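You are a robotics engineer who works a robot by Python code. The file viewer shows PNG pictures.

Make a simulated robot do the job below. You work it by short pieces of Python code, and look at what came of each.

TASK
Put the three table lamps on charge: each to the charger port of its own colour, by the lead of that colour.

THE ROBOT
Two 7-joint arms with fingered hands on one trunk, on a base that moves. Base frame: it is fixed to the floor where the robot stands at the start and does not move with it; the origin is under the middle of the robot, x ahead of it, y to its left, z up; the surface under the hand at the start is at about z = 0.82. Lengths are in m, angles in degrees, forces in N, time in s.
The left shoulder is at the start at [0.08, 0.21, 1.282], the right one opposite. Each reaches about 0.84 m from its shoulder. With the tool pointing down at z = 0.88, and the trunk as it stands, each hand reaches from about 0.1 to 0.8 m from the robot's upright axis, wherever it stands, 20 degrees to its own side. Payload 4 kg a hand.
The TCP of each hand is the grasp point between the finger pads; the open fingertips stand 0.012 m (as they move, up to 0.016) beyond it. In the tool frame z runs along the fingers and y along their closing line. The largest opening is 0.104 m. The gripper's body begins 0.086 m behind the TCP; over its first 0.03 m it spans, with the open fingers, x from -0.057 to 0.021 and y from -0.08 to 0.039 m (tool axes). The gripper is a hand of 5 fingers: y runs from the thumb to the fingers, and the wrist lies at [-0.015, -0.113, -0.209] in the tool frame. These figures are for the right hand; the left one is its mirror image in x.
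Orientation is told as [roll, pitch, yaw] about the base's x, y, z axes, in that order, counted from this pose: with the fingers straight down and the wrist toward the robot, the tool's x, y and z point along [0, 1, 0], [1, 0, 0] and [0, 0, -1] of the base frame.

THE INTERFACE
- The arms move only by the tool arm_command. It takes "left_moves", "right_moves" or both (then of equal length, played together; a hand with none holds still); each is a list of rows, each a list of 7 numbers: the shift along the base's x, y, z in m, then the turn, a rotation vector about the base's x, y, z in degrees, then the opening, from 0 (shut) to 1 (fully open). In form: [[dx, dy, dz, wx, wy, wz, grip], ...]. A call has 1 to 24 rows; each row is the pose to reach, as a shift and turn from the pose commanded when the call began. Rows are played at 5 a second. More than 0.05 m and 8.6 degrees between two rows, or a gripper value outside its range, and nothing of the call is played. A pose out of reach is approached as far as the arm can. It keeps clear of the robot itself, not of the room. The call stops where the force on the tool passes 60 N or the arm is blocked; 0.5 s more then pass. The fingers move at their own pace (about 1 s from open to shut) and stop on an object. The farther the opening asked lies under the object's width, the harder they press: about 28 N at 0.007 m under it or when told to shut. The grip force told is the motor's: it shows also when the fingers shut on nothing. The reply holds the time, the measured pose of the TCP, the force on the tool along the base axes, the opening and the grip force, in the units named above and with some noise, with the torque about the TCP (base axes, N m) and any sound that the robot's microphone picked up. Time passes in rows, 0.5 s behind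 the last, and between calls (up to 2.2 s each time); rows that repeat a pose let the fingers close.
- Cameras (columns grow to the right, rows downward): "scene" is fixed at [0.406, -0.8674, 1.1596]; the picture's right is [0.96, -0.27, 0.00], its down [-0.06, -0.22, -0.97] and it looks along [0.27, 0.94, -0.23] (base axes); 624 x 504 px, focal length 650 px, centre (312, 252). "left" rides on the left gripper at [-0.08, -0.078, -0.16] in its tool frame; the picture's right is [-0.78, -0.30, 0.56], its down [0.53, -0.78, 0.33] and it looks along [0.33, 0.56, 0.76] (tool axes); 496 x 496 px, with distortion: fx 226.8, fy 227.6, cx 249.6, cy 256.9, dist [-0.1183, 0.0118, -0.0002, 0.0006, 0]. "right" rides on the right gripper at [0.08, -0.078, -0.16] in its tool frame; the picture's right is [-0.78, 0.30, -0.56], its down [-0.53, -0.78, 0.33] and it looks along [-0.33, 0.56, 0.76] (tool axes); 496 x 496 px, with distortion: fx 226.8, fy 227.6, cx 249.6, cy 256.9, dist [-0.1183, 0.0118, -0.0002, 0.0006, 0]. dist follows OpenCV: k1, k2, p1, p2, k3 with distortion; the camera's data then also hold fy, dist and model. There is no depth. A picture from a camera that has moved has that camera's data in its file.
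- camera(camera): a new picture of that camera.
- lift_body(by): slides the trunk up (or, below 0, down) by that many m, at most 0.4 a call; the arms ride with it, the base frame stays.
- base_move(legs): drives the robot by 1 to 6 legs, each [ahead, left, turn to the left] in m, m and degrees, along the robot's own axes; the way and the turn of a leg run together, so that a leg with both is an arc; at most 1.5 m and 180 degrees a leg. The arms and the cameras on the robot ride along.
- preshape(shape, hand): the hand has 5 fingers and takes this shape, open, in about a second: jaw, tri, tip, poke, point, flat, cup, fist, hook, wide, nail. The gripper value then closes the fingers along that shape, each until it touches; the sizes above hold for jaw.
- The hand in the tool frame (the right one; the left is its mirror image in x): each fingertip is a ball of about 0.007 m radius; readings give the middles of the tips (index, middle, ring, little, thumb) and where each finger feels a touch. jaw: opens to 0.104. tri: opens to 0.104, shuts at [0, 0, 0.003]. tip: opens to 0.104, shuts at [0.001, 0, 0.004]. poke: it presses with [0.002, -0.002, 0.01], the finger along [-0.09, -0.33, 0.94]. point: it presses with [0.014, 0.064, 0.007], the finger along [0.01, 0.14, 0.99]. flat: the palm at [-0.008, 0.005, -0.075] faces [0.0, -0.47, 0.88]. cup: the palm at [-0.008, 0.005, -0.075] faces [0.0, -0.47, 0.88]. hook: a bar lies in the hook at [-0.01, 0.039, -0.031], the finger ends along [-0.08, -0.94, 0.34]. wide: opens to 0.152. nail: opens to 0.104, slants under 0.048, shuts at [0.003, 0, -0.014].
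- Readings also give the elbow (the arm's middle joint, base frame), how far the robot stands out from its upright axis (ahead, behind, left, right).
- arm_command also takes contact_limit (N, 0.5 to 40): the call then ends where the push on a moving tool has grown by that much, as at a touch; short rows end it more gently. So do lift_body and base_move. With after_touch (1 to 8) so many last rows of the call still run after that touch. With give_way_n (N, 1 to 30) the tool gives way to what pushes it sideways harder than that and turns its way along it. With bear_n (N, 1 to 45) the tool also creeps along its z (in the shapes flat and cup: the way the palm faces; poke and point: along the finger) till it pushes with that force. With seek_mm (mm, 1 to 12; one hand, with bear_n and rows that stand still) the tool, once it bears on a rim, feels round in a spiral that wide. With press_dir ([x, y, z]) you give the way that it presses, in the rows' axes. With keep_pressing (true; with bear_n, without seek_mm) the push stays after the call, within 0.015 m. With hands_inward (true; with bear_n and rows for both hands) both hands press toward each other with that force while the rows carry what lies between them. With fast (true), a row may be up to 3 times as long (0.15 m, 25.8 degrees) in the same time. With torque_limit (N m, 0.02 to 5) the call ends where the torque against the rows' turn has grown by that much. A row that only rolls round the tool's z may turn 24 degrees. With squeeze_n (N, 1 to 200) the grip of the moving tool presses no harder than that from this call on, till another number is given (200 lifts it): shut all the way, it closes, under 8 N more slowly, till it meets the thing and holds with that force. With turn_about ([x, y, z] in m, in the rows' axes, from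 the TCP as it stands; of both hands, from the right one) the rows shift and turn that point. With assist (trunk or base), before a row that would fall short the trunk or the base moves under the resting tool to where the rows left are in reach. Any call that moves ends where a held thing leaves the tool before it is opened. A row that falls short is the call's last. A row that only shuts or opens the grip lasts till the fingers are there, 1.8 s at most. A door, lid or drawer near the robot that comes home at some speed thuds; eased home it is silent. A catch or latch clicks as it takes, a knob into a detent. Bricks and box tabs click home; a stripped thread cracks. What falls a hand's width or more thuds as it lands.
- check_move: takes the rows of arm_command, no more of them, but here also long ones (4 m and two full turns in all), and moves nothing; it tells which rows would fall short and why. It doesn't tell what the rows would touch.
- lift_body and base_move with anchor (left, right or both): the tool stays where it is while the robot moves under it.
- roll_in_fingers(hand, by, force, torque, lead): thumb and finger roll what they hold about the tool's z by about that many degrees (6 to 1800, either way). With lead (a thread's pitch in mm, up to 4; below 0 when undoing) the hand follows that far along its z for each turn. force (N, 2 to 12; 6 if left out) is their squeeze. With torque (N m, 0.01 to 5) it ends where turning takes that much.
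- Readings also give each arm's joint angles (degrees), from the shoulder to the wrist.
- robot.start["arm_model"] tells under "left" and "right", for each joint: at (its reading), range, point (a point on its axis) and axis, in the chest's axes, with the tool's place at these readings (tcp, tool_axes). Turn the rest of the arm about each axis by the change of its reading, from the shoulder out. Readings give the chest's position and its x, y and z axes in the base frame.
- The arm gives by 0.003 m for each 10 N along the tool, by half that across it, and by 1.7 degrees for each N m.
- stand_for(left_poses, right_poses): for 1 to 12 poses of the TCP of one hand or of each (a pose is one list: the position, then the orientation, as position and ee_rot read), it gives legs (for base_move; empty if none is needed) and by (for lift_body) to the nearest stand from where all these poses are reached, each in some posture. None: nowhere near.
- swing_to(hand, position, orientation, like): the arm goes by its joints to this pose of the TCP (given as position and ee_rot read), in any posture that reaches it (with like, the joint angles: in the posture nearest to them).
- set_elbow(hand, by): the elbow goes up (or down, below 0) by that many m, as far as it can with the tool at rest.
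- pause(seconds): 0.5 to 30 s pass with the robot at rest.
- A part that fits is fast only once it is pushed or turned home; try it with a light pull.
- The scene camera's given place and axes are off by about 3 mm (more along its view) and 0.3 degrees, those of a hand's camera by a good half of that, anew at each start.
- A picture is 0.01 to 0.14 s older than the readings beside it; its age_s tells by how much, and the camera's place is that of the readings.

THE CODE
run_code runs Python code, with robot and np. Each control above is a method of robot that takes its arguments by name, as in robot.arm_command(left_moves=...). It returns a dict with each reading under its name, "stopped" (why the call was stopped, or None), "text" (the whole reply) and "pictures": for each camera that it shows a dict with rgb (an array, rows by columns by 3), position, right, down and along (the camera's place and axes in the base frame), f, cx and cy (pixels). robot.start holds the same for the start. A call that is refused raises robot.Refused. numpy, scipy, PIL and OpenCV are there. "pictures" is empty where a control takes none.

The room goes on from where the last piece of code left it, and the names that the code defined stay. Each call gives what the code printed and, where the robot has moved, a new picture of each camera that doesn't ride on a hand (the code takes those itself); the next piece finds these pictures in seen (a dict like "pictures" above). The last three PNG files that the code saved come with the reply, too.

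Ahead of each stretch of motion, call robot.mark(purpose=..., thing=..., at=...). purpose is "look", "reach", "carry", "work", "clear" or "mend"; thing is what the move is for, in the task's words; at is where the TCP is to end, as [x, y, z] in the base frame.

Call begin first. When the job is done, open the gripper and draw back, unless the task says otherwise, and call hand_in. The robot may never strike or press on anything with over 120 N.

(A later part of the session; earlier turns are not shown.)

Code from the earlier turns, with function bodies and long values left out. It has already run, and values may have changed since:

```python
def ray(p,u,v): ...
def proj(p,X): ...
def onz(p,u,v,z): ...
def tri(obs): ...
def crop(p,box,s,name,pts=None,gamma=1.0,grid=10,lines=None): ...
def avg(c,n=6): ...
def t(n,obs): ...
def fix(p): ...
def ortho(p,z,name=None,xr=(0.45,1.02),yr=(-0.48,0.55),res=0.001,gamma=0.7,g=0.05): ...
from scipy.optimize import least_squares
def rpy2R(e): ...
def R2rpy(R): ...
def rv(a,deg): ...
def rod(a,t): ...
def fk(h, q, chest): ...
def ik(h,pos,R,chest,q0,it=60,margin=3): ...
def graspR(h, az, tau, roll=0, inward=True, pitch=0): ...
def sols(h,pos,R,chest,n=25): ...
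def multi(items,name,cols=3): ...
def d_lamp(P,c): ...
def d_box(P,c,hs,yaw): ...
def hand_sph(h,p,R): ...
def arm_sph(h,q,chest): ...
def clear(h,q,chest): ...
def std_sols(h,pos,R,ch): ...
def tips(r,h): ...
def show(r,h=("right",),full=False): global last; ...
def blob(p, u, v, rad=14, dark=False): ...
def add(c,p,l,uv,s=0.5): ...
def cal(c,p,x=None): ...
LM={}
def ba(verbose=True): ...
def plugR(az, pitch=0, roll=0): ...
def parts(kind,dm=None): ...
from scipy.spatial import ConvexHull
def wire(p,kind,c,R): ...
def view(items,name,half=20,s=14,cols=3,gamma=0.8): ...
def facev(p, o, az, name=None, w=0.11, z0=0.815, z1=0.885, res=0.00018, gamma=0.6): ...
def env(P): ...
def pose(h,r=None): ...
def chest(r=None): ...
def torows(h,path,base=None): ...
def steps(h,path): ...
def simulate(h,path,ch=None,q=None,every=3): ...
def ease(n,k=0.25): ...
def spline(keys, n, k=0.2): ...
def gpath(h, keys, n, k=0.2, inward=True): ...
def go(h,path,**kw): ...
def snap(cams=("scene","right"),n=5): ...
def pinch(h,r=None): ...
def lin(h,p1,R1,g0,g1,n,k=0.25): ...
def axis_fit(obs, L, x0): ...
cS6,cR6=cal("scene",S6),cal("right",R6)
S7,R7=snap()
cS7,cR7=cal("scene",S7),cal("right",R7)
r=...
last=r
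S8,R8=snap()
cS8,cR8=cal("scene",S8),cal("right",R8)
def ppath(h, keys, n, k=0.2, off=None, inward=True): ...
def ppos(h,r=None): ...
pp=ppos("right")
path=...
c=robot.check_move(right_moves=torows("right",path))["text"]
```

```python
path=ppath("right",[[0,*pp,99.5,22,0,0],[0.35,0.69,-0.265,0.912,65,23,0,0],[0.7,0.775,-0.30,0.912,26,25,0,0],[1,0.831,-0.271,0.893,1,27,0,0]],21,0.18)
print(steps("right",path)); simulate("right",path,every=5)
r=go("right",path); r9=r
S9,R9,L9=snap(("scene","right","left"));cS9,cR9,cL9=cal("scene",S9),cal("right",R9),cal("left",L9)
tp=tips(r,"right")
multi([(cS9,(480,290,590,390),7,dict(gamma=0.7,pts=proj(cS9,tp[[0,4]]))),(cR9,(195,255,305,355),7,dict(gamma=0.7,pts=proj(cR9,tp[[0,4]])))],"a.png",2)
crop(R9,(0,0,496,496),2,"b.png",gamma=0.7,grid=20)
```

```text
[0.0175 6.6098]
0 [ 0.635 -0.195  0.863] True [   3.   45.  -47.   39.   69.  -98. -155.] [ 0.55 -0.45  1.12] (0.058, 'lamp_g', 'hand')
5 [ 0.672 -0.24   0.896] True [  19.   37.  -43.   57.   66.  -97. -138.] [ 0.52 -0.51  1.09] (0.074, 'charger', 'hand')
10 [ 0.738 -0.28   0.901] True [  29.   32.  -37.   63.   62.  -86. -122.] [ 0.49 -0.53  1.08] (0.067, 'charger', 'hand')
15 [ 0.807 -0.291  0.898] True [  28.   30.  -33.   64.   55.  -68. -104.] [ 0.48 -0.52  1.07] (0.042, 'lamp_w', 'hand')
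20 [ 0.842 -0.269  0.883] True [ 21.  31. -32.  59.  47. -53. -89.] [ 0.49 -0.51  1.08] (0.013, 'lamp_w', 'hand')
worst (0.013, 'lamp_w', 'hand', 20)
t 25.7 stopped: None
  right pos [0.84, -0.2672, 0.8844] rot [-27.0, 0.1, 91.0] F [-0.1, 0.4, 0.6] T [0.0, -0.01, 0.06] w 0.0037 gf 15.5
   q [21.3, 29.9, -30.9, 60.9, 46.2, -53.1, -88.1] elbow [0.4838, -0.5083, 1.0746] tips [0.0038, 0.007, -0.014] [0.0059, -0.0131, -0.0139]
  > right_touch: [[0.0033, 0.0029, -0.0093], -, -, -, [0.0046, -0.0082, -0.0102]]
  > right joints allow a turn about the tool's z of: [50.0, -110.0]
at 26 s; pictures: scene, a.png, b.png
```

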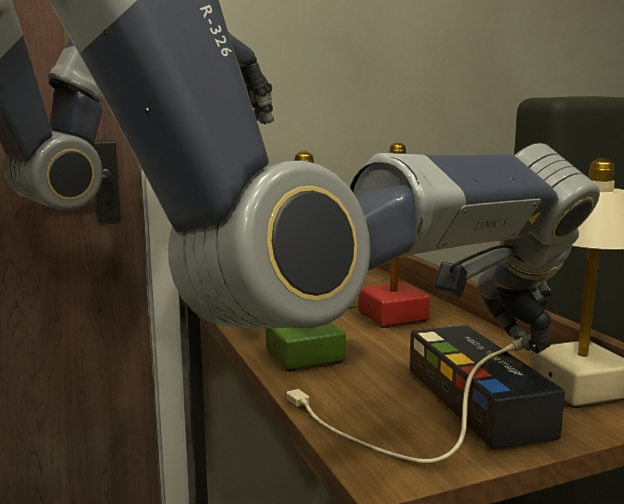

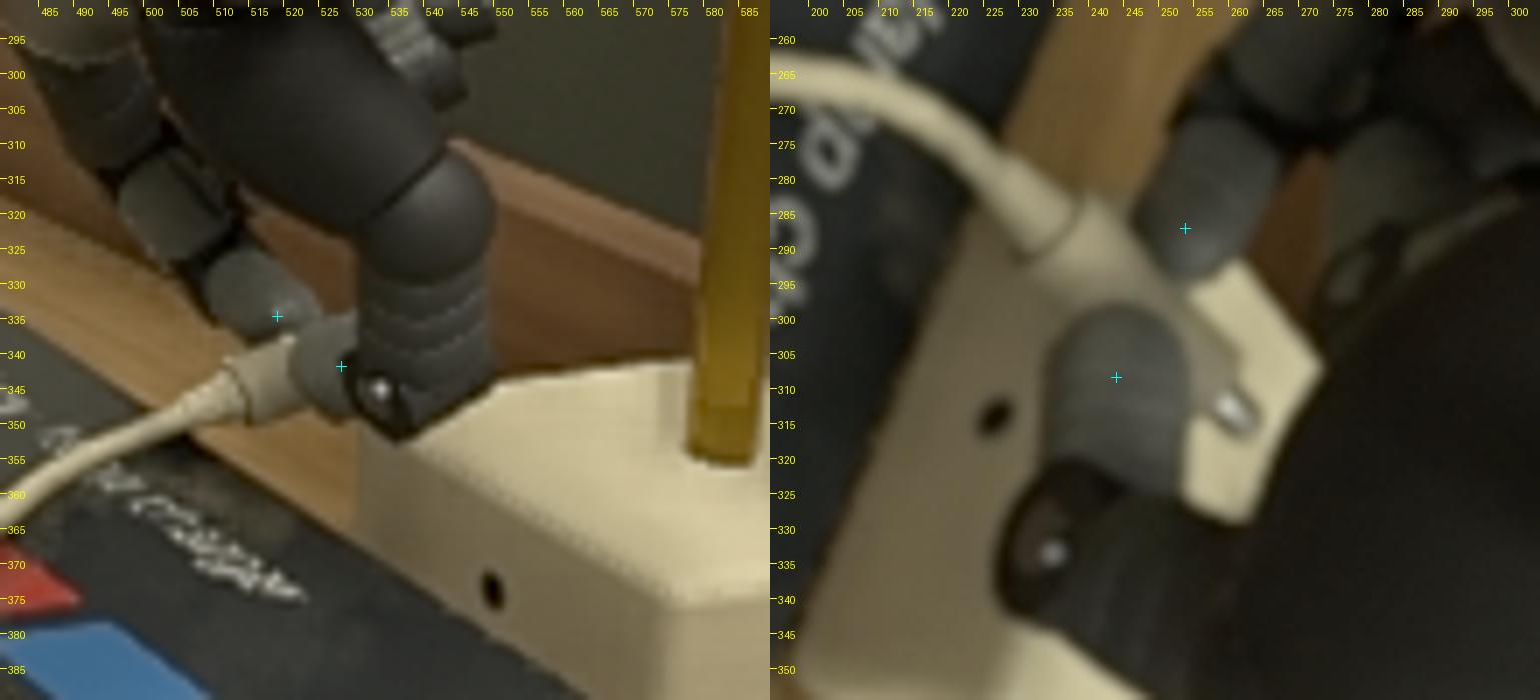

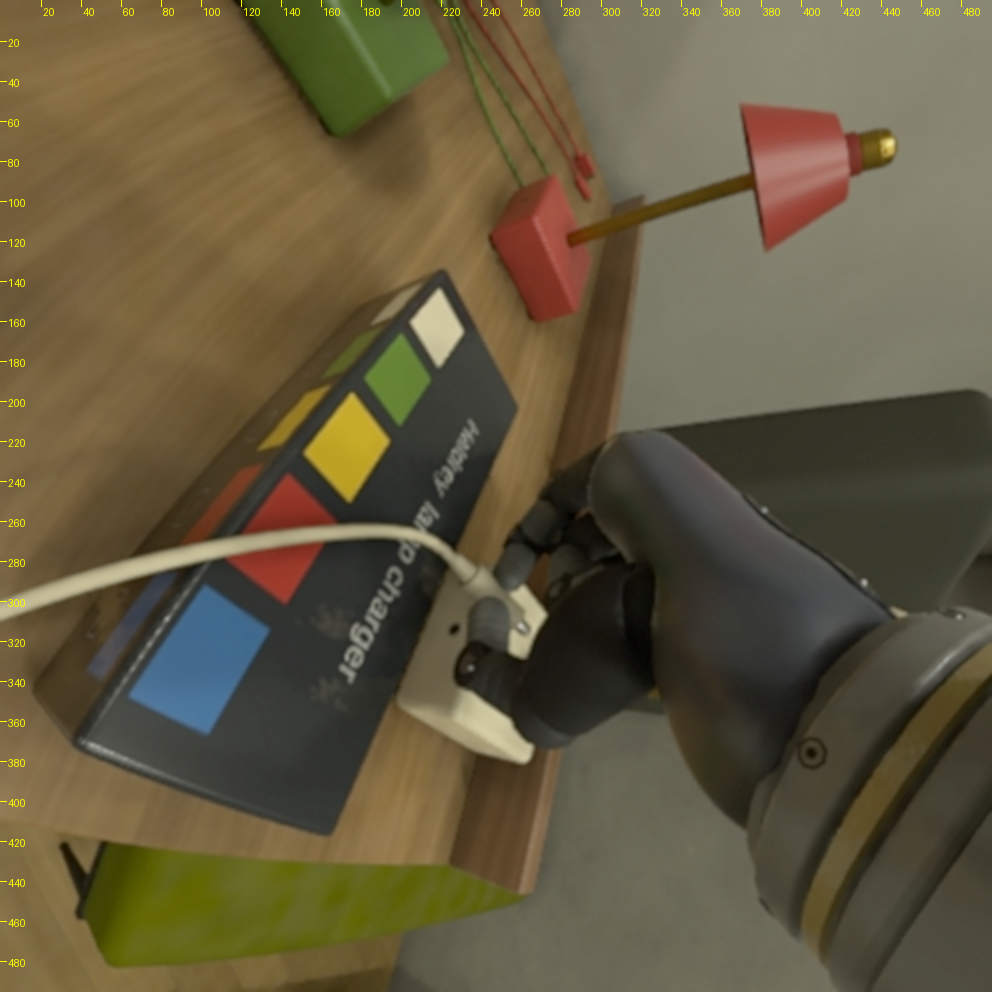

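```python
A=blob(R9,227,314.2,8,True);print(A); add("right",R9,"sock_w",A,0.5)
for l,uv in [("lab_w",(218,163)),("lab_g",(198,188)),("lab_y",(173,222))]:
    A=blob(R9,*uv,32);print(l,A, proj(cR9,LM[l]))
ba()
cS9,cR9,cL9=cal("scene",S9),cal("right",R9),cal("left",L9)
x,e=axis_fit([(cS9,-0.021,507.5,348.3),(cS9,-0.013,515.5,345.3),(cR9,-0.021,226.5,280.5),(cR9,-0.013,235,288.5),(cR9,0.0225,262.5,314.8)],0.026,[0.83,-0.27,0.89,0,0]);print(x,e,ppos("right"))
view([(p,x[:3],wire(p,"round",x[:3],plugR(x[3],x[4]))) for p in (cS9,cR9,cL9)],"b.png",half=26,s=10,cols=3,gamma=0.65)
crop(cL9,(360,60,496,330),5,"a.png",gamma=0.7)
```

```text
(np.float64(226.71736947791163), np.float64(314.17620481927713))
lab_w (np.float64(218.39522653721684), np.float64(163.1823235047345)) [[218.912  163.3174]]
lab_g (np.float64(198.7074508005337), np.float64(189.00585807204803)) [[199.1933 188.8986]]
lab_y (np.float64(173.58792481977343), np.float64(223.00521030950188)) [[174.3181 222.7172]]
scene [2.5 2.1 0.5] [-0.09  0.2  -0.01]
left [ 1.1  0.2 -2.5] [ 0.08  0.06 -0.02]
right [-0.9 -1.   2.3] [0.17 0.02 0.09]
g_rtip [0.5595 0.1122 0.8266]
lab_b [ 0.7519 -0.3367  0.8769]
lab_g [ 0.7526 -0.2289  0.877 ]
lab_r [ 0.7523 -0.3005  0.8768]
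lab_w [ 0.7529 -0.1927  0.877 ]
lab_y [ 0.7525 -0.2646  0.8769]
sock_g [ 0.5841 -0.0797  0.8439]
sock_r [0.7606 0.0347 0.8445]
sock_w [ 0.8708 -0.2672  0.8452]
rms 0.4865396601602142
   scene [ 0.6259 -0.187   1.0812] (330, 168) [0.3 1.5]
   right [ 0.5101 -0.1868  1.0829] (218, 372) [-0.3 -1.3]
   right [ 0.6259 -0.187   1.0812] (260, 249) [-0.6  1.8]
   left [0.3965 0.2632 1.0705] (278, 365) [-0.8  1.9]
   left [0.5131 0.2558 1.0697] (240, 243) [ 1.  -0.1]
[ 0.8313 -0.2702  0.8899 -7.5152 18.2576] 1.3086967610851161 [ 0.8294 -0.2704  0.8946]
at 26 s; pictures: b.png, a.png
```

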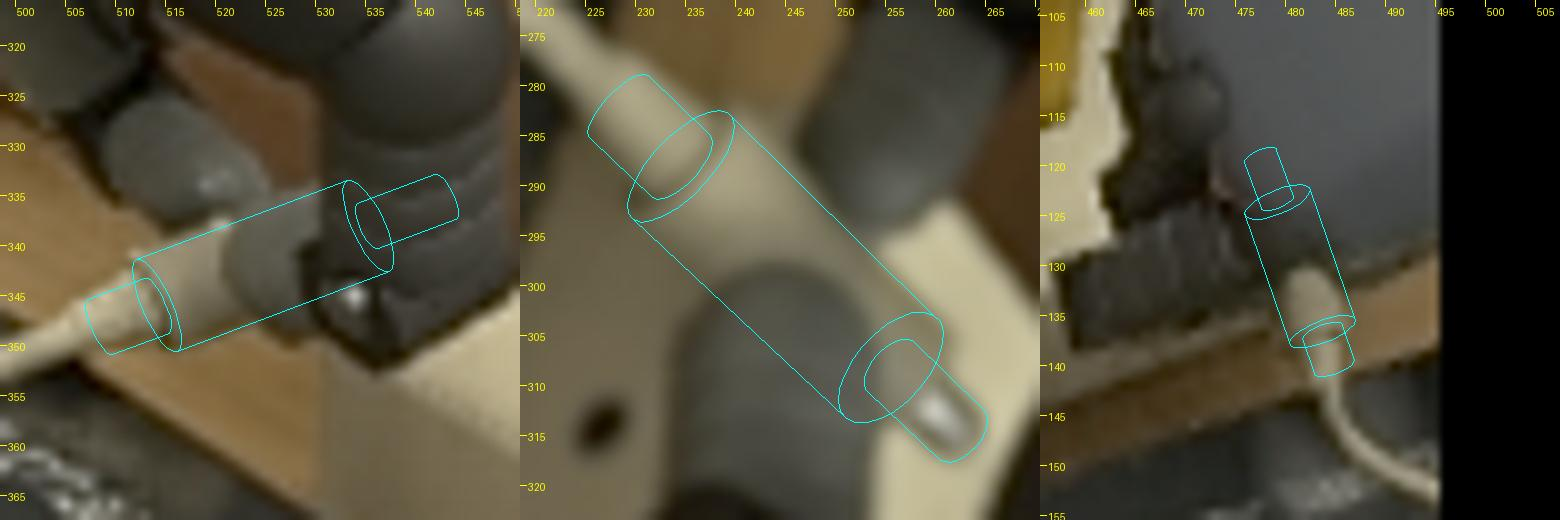

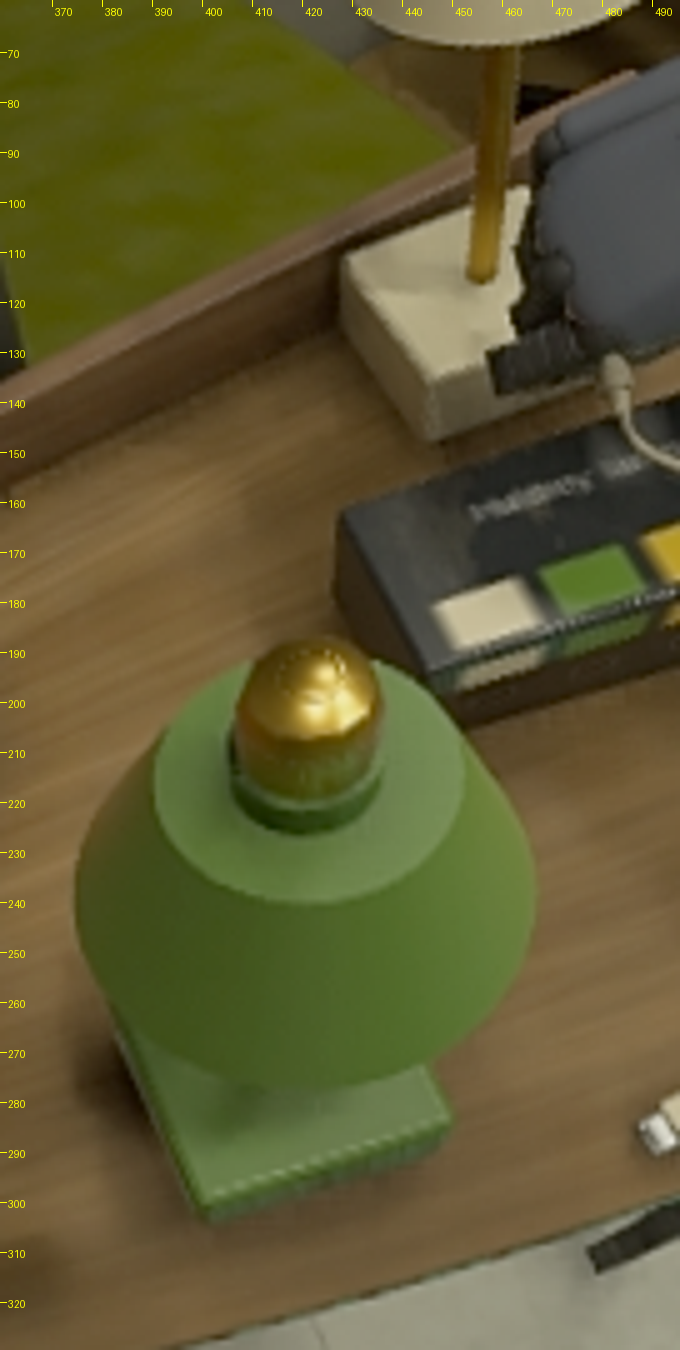

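```python
p0,R0_=pose("right"); c_tool=R0_.T@(x[:3]-p0); print("plug centre in tool",c_tool)
R1=graspR("right",5,21); p1=np.array([0.8445,-0.2672,0.851])-R1@c_tool
path=lin("right",p1,R1,0,0,7); simulate("right",path,every=2)
r=go("right",path,contact_limit=4,squeeze_n=12); r10=r
S10,R10,L10=snap(("scene","right","left"));cS,cR,cL=cal("scene",S10),cal("right",R10),cal("left",L10)
tp=tips(r,"right");print(ppos("right"))
multi([(cS,(490,320,570,400),10,dict(gamma=0.6,pts=proj(cS,tp[[0,4]]))),(cR,(205,255,285,335),10,dict(gamma=0.6,pts=proj(cR,[tp[0],tp[4],LM["sock_w"]])))],"a.png",2)
```

```text
plug centre in tool [ 0.0053 -0.0028 -0.0089]
0 [ 0.841 -0.267  0.882] True [ 21.  31. -31.  58.  47. -53. -89.] [ 0.49 -0.51  1.08] (0.014, 'lamp_w', 'hand')
2 [ 0.845 -0.266  0.868] True [ 19.  34. -30.  52.  51. -53. -92.] [ 0.5  -0.5   1.08] (0.018, 'lamp_w', 'hand')
4 [ 0.85  -0.264  0.854] True [ 17.  37. -30.  45.  55. -53. -96.] [ 0.52 -0.5   1.09] (0.013, 'charger', 'hand')
6 [ 0.852 -0.264  0.845] True [ 16.  39. -29.  39.  58. -53. -99.] [ 0.53 -0.49  1.1 ] (0.006, 'charger', 'hand')
worst (0.006, 'charger', 'hand', 6)
t 28.0 stopped: stopped in row 6 (right hand): the held thing left the tool; the commanded pose is now the measured one
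  right pos [0.8493, -0.2653, 0.855] rot [-22.4, -0.2, 93.5] F [0.0, 0.3, 0.0] T [0.01, 0.0, 0.0] w 0.0001 gf 8.0
   q [18.1, 36.1, -29.4, 46.8, 54.3, -53.1, -95.7] elbow [0.5136, -0.502, 1.0883] tips [0.0055, 0.0028, -0.0148] [0.0033, -0.0078, -0.0161]
  > right joints allow a turn about the tool's z of: [60.0, -50.0]
  > stopped in row 6 (right hand): the held thing left the tool; the commanded pose is now the measured one
[ 0.8395 -0.2684  0.8676]
at 28 s; pictures: scene, a.png
```

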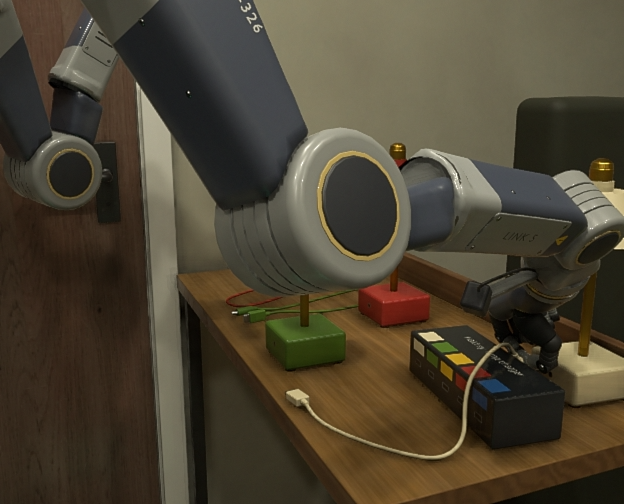

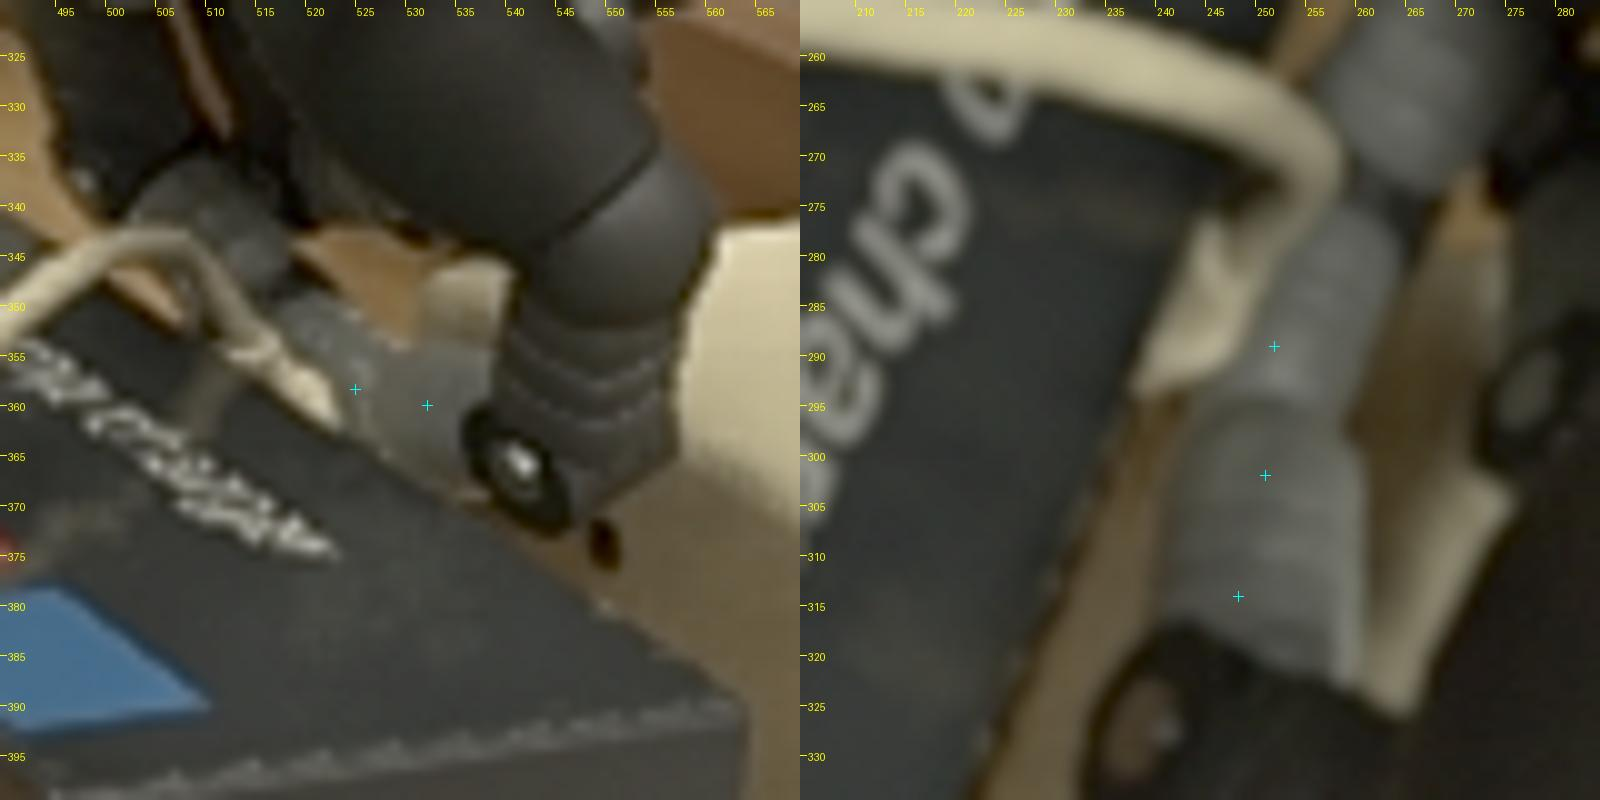

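```python
robot.mark(purpose="mend",thing="round plug of the white lead",at=[0.84,-0.27,0.852])
r=robot.preshape(shape="tip",hand="right"); show(r); print(r["right_fingertips"]); r11=r
S11,R11,L11=snap(("scene","right","left"),8);cS,cR,cL=cal("scene",S11),cal("right",R11),cal("left",L11)
tp=tips(r,"right");print(tp)
multi([(cS,(485,320,565,390),9,dict(gamma=0.6,pts=proj(cS,tp[[0,4]]))),(cR,(205,245,285,325),9,dict(gamma=0.6,pts=proj(cR,[tp[0],tp[4],LM["sock_w"]]))),(cL,(446,110,496,170),10,dict(gamma=0.6))],"a.png",2)
crop(R11,(0,0,496,496),2,"b.png",gamma=0.7,grid=20)
```

```text
t 29.1 stopped: None
  right pos [0.8493, -0.2649, 0.8546] rot [-22.4, -0.2, 93.5] F [0.0, 0.1, -0.5] T [0.01, -0.03, 0.0] w 0.0926 gf 0.1
   q [18.0, 36.1, -29.4, 46.7, 54.3, -53.1, -95.7] elbow [0.5116, -0.499, 1.092] tips [0.0005, 0.0585, 0.0017] [0.001, -0.0569, 0.0022]
[[0.0005, 0.0585, 0.0017], [-0.0085, -0.004, -0.0487], [-0.0253, -0.0057, -0.0596], [-0.036, -0.0081, -0.0631], [0.001, -0.0569, 0.0022]]
[[ 0.8459 -0.2065  0.853 ]
 [ 0.8389 -0.2697  0.9029]
 [ 0.8503 -0.2708  0.9193]
 [ 0.859  -0.2727  0.9266]
 [ 0.8527 -0.3217  0.852 ]]
at 30 s; pictures: scene, a.png, b.png
```

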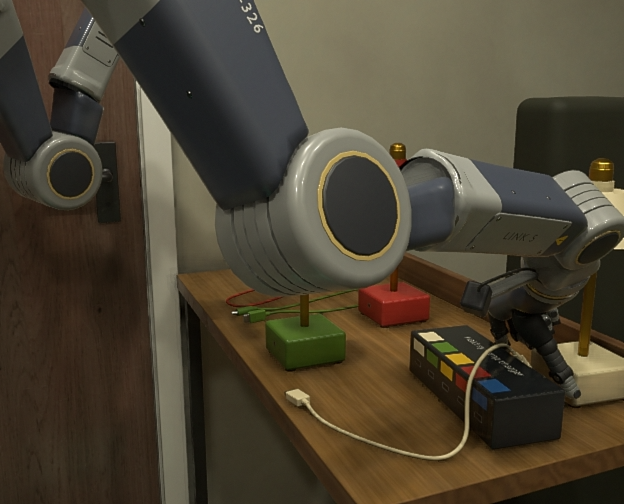

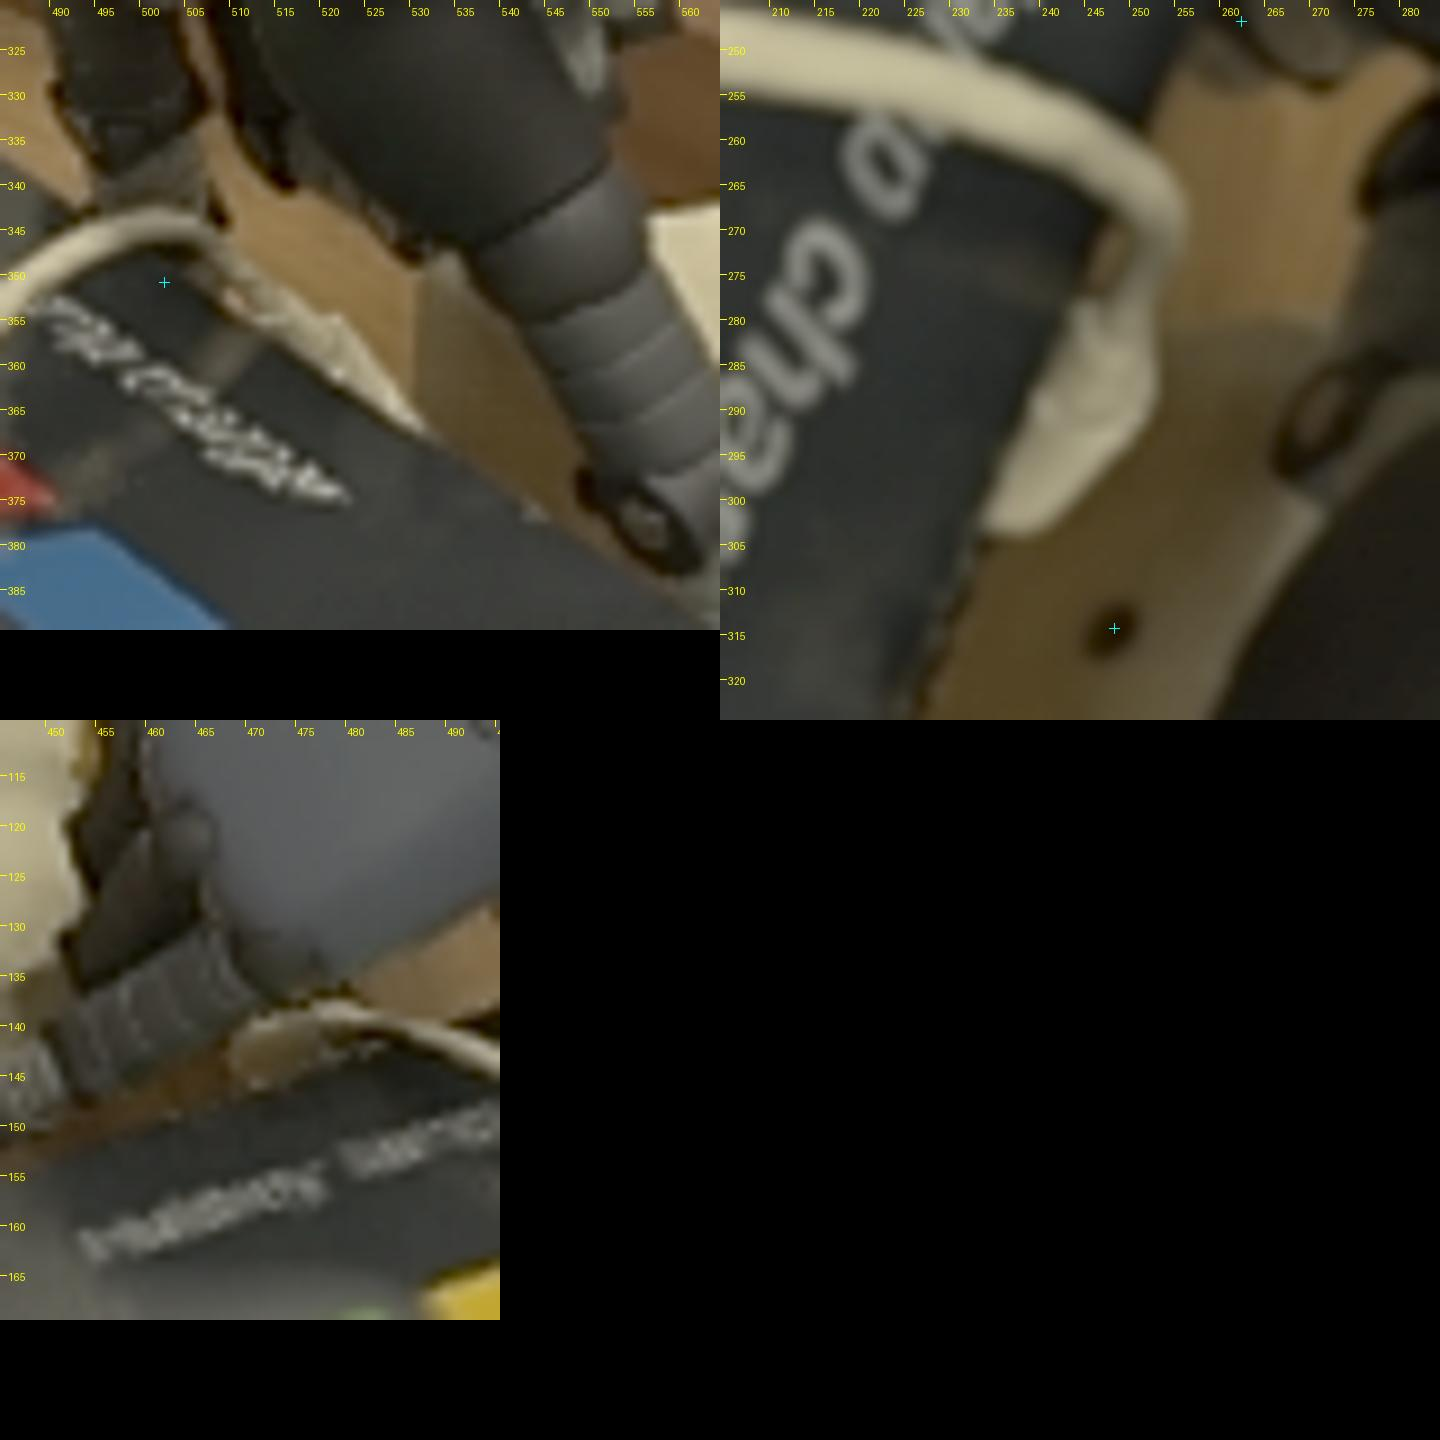

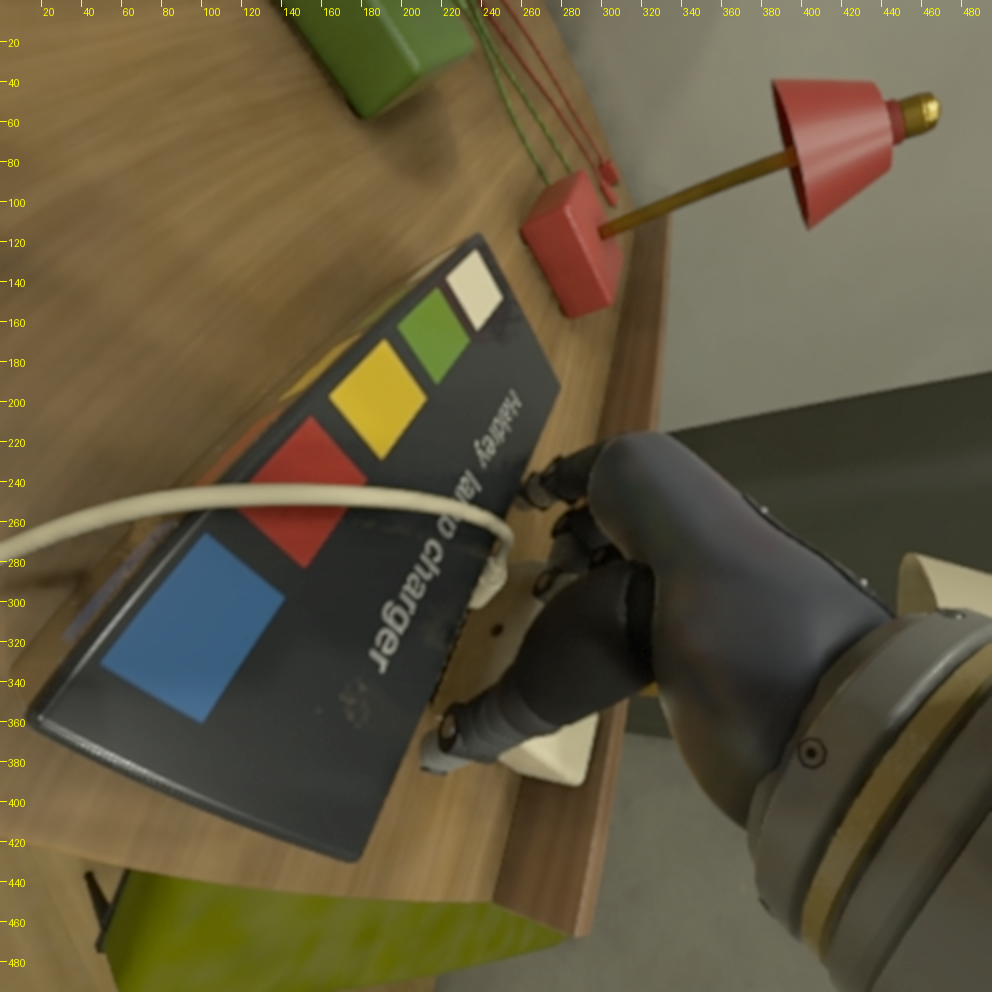

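```python
x,e=axis_fit([(cS,-0.021,513,353),(cS,-0.013,518.5,358),(cR,-0.021,248.5,282),(cR,-0.013,246,287.5),(cR,0.013,237,299),(cL,0.013,471.5,144),(cL,-0.013,477,140.5)],0.026,[0.84,-0.27,0.86,0,-45]);print(x,e)
view([(p,x[:3],wire(p,"round",x[:3],plugR(x[3],x[4]))) for p in (cS,cR,cL)]+[(p,x[:3],None) for p in (cS,cR,cL)],"b.png",half=20,s=12,cols=3,gamma=0.6)
```

```text
[  0.8367  -0.2669   0.8585   0.3135 -49.9217] 2.8470538763519926
at 30 s; pictures: b.png
```

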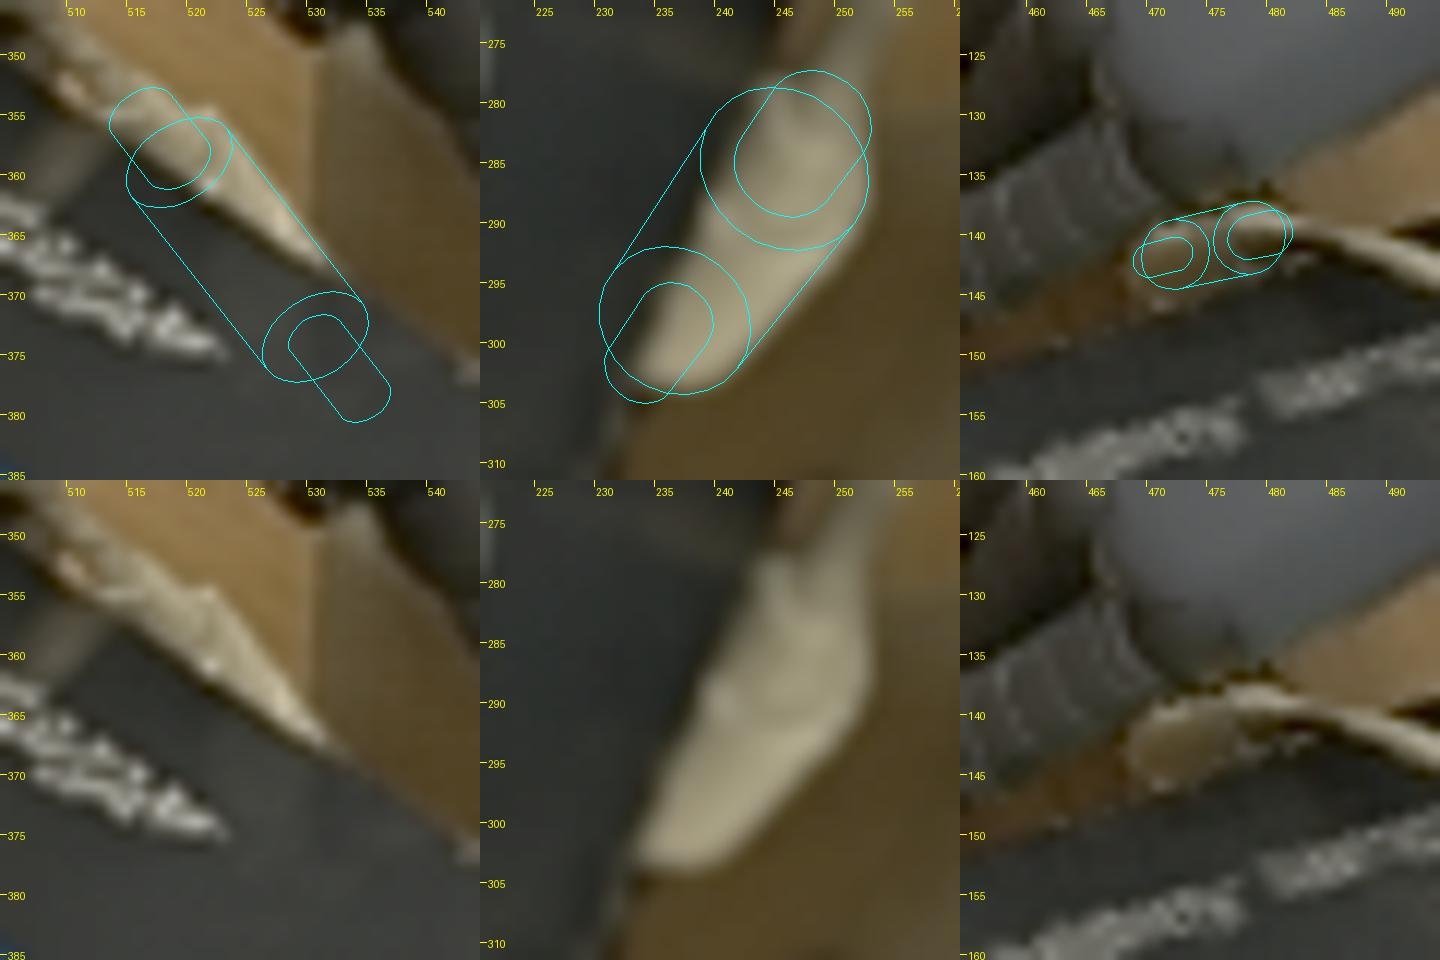

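```python
def sdist(p,V,pts):
    uv=proj(p,V); eq=ConvexHull(uv).equations; return (np.array(pts,float)@eq[:,:2].T+eq[:,2]).max(1)
def sil_fit(kind,sil,x0,axobs=(),prior=None):
    # sil: (pic, part, boundary points); x=(centre, az, pitch[, roll])
    PV=parts(kind); x0=np.array(x0,float)
    def res(x):
        R=plugR(*x[3:]); out=[sdist(p,x[:3]+PV[k]@R.T,pts) for p,k,pts in sil]
        out+=[0.5*(proj(p,x[:3]+R[:,0]*s)[0]-[u,v]) for p,s,u,v in axobs]
        out.append((x-x0)/np.array(prior or [0.02]*3+[40]*(len(x0)-3)))
        return np.concatenate(out)
    s=least_squares(res,x0,x_scale=[.001]*3+[2]*(len(x0)-3),diff_step=None); 
    cov=np.linalg.inv(s.jac.T@s.jac)*0.25
    print("fit",s.x,"max res",np.abs(s.fun).max().round(2),"sd",np.sqrt(np.diag(cov))); return s.x
x=sil_fit("round",[(cS,0,[(521.5,354.8),(525,358),(528,362),(531.5,367)]),(cR,0,[(252.8,288),(252,292),(247,297.5),(242,302.5),(238,304),(234.5,303.3)]),(cL,0,[(468.5,143),(470,145.8),(472,146.3),(471,139.7),(474,138.7),(475,145)])],x)
view([(p,x[:3],wire(p,"round",x[:3],plugR(x[3],x[4]))) for p in (cS,cR,cL)],"b.png",half=20,s=12,cols=3,gamma=0.6)
```

```text
fit [  0.838   -0.2663   0.8575   4.8396 -52.6593] max res 1.28 sd [0.0006 0.0005 0.0006 3.5707 1.2908]
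at 30 s; pictures: b.png
```

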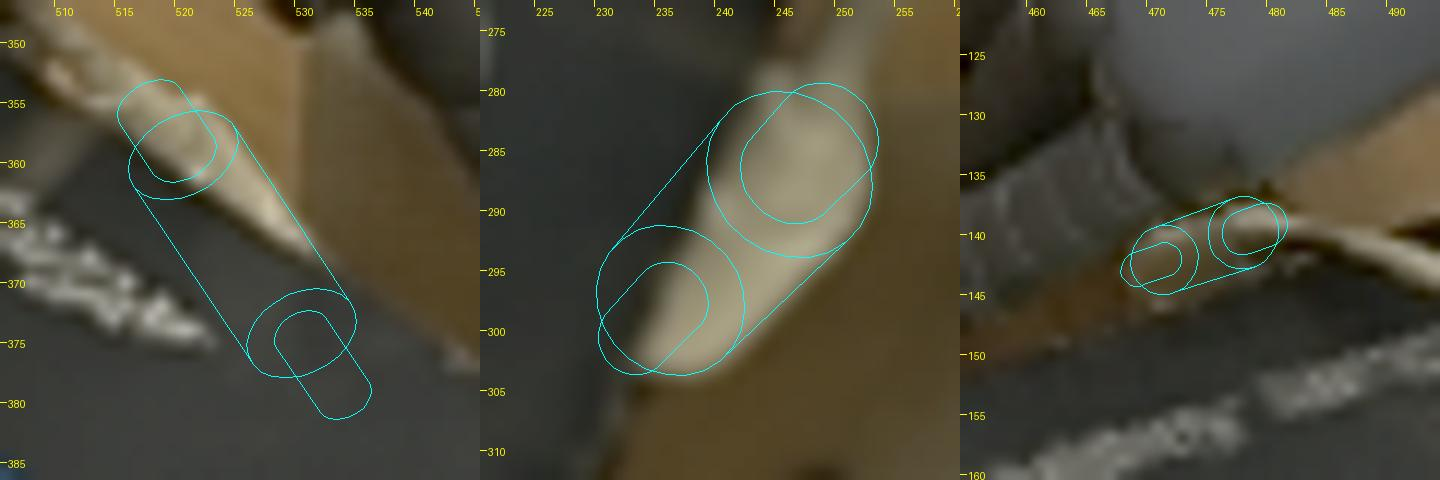

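```python
xw=x.copy()
Rg=graspR("right",1,22); offt=np.array([0.001,0,0.0035])
p1=xw[:3]+np.array([0.0003,0,-0.001])-Rg@offt
r=go("right",lin("right",p1,Rg,0.9,0.2,5),squeeze_n=8,contact_limit=5); print(r["right_fingertips"]); r12=r
S12,R12=snap(("scene","right"),6);cS,cR=cal("scene",S12),cal("right",R12)
tp=tips(r,"right");print(tp[[0,4]],ppos("right"))
multi([(cS,(485,310,565,390),9,dict(gamma=0.6,pts=proj(cS,tp[[0,4]]),lines=wire(cS,"round",x[:3],plugR(*x[3:])))),(cR,(205,255,285,335),9,dict(gamma=0.6,pts=proj(cR,[tp[0],tp[4],LM["sock_w"]]),lines=wire(cR,"round",x[:3],plugR(*x[3:]))))],"a.png",2)
```

```text
t 32.1 stopped: None
  right pos [0.8394, -0.2664, 0.8606] rot [-22.1, 0.1, 91.6] F [1.4, 0.3, -0.8] T [-0.01, 0.04, 0.01] w 0.0228 gf 0.0
   q [19.2, 33.2, -30.2, 52.7, 50.0, -53.8, -89.9] elbow [0.498, -0.5033, 1.0803] tips [-0.0001, 0.0159, 0.0045] [0.0003, -0.0193, 0.0035]
  > right joints allow a turn about the tool's z of: [50.0, -60.0]
[[-0.0001, 0.0159, 0.0045], [-0.0093, -0.0037, -0.0476], [-0.0249, -0.0076, -0.0547], [-0.0364, -0.0078, -0.0619], [0.0003, -0.0193, 0.0035]]
[[ 0.8407 -0.2505  0.8564]
 [ 0.841  -0.2857  0.8573]] [ 0.8409 -0.2681  0.8569]
at 32 s; pictures: scene, a.png
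```

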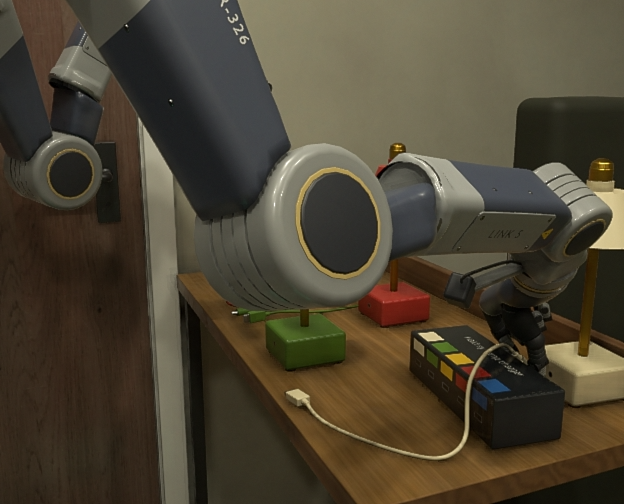

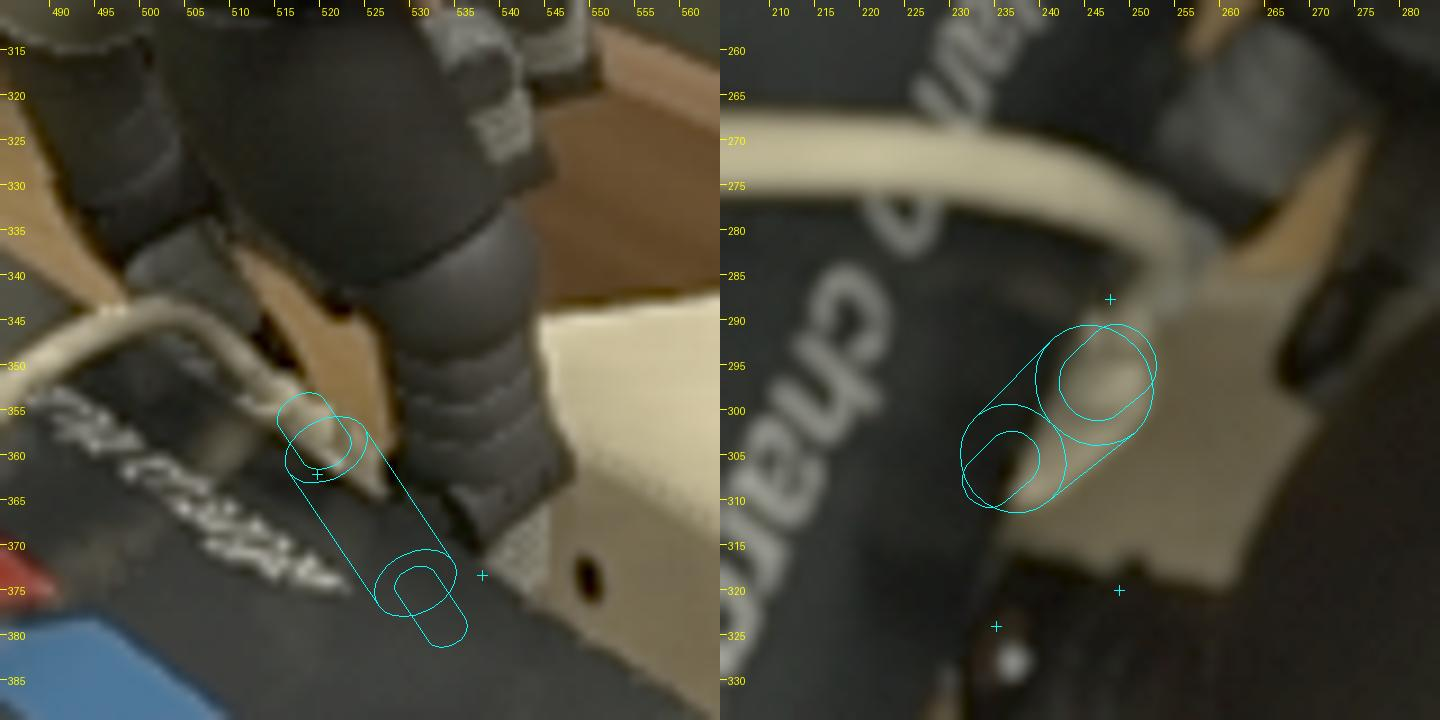

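```python
d=[-0.0035,0.001,0]
r=robot.arm_command(right_moves=[[*d,0,0,0,0.2],[*d,0,0,0,0.17],[*d,0,0,0,0]],squeeze_n=7.5); show(r); r13=r
S13,R13,L13=snap(("scene","right","left"),6);cS,cR,cL=cal("scene",S13),cal("right",R13),cal("left",L13)
tp=tips(r,"right");print(tp[[0,4]],ppos("right"))
p_,R_=pose("right")
if r.get("right_touch"): print([p_+R_@np.array(t_) for t_ in r["right_touch"] if t_ is not None])
multi([(cS,(485,310,565,390),9,dict(gamma=0.6,pts=proj(cS,tp[[0,4]]),lines=wire(cS,"round",x[:3],plugR(*x[3:])))),(cR,(205,255,285,335),9,dict(gamma=0.6,pts=proj(cR,[tp[0],tp[4],LM["sock_w"]]),lines=wire(cR,"round",x[:3],plugR(*x[3:]))))],"a.png",2)
```

```text
t 33.8 stopped: None
  right pos [0.8351, -0.2652, 0.8606] rot [-22.1, 0.1, 91.6] F [0.8, -0.5, 0.2] T [-0.02, 0.02, -0.07] w 0.0097 gf 3.4
   q [19.3, 32.6, -30.3, 53.7, 49.5, -54.0, -89.2] elbow [0.497, -0.5047, 1.0803] tips [0.0012, 0.0121, 0.0035] [0.0, -0.0115, 0.003]
  > right_touch: [[0.0021, 0.0073, 0.0046], -, -, -, [0.0008, -0.005, 0.002]]
  > right joints allow a turn about the tool's z of: [50.0, -70.0]
[[ 0.835  -0.2531  0.8569]
 [ 0.8365 -0.2767  0.8578]] [ 0.8358 -0.2649  0.8574]
[array([ 0.8347, -0.2579,  0.8555]), array([ 0.8353, -0.2702,  0.8585])]
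at 35 s; pictures: scene, a.png
```

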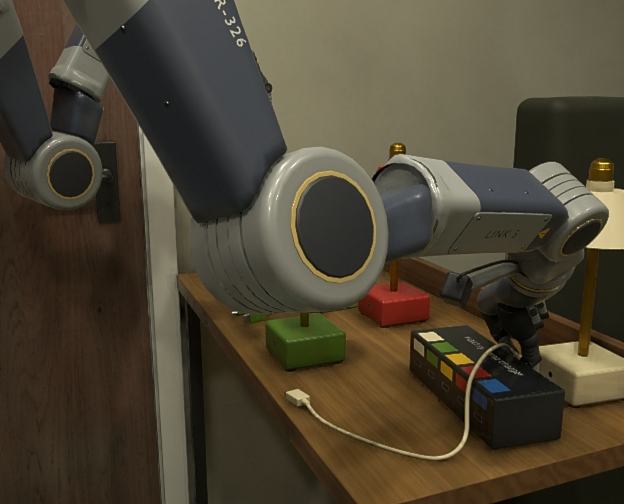

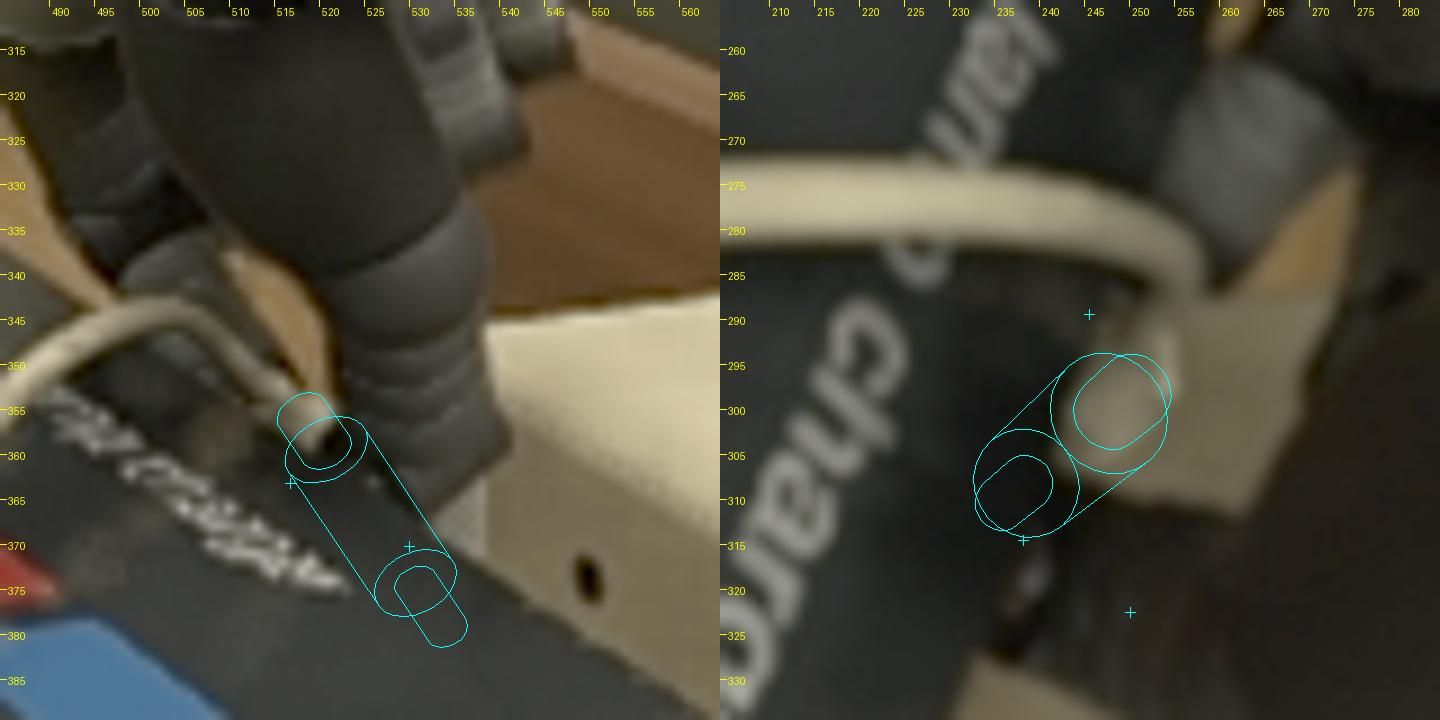

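```python
robot.mark(purpose="carry",thing="round plug of the white lead to the white lamp",at=[0.848,-0.267,0.866])
Rg=graspR("right",1,25); off=np.array([0.001,0.001,0.0035])
p1=np.array([0.848,-0.2672,0.864])-Rg@off
r=go("right",lin("right",p1,Rg,0,0,4),squeeze_n=10); r14=r
S14,R14,L14=snap(("scene","right","left"),6);cS,cR,cL=cal("scene",S14),cal("right",R14),cal("left",L14)
def touches(h,r=None):
    r=r or last; p_,R_=pose(h,r); return np.array([p_+R_@np.array(t_) for t_ in (r.get(h+"_touch") or []) if t_ is not None])
tp=tips(r,"right");print(tp[[0,4]],ppos("right"),touches("right"))
multi([(cS,(495,325,565,385),10,dict(gamma=0.55,pts=proj(cS,tp[[0,4]]))),(cR,(220,270,280,330),10,dict(gamma=0.55,pts=proj(cR,[tp[0],tp[4],LM["sock_w"]]))),(cL,(446,110,496,160),10,dict(gamma=0.6))],"a.png",2)
```

```text
t 35.9 stopped: None
  right pos [0.848, -0.2686, 0.8671] rot [-24.8, 0.2, 90.6] F [-0.8, 0.1, -0.2] T [-0.01, -0.01, -0.03] w 0.0111 gf 4.7
   q [19.6, 32.5, -30.0, 54.3, 48.8, -51.9, -89.8] elbow [0.4944, -0.5052, 1.08] tips [0.0012, 0.0121, 0.0035] [0.0014, -0.011, 0.0019]
  > right_touch: [[0.0014, 0.007, 0.0045], -, -, -, [0.0015, -0.0048, 0.0023]]
  > right joints allow a turn about the tool's z of: [50.0, -70.0]
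[[ 0.8483 -0.2565  0.8634]
 [ 0.8476 -0.2796  0.8648]] [ 0.8479 -0.2681  0.8641] [[ 0.8485 -0.2616  0.8624]
 [ 0.8477 -0.2734  0.8644]]
at 36 s; pictures: scene, a.png
```

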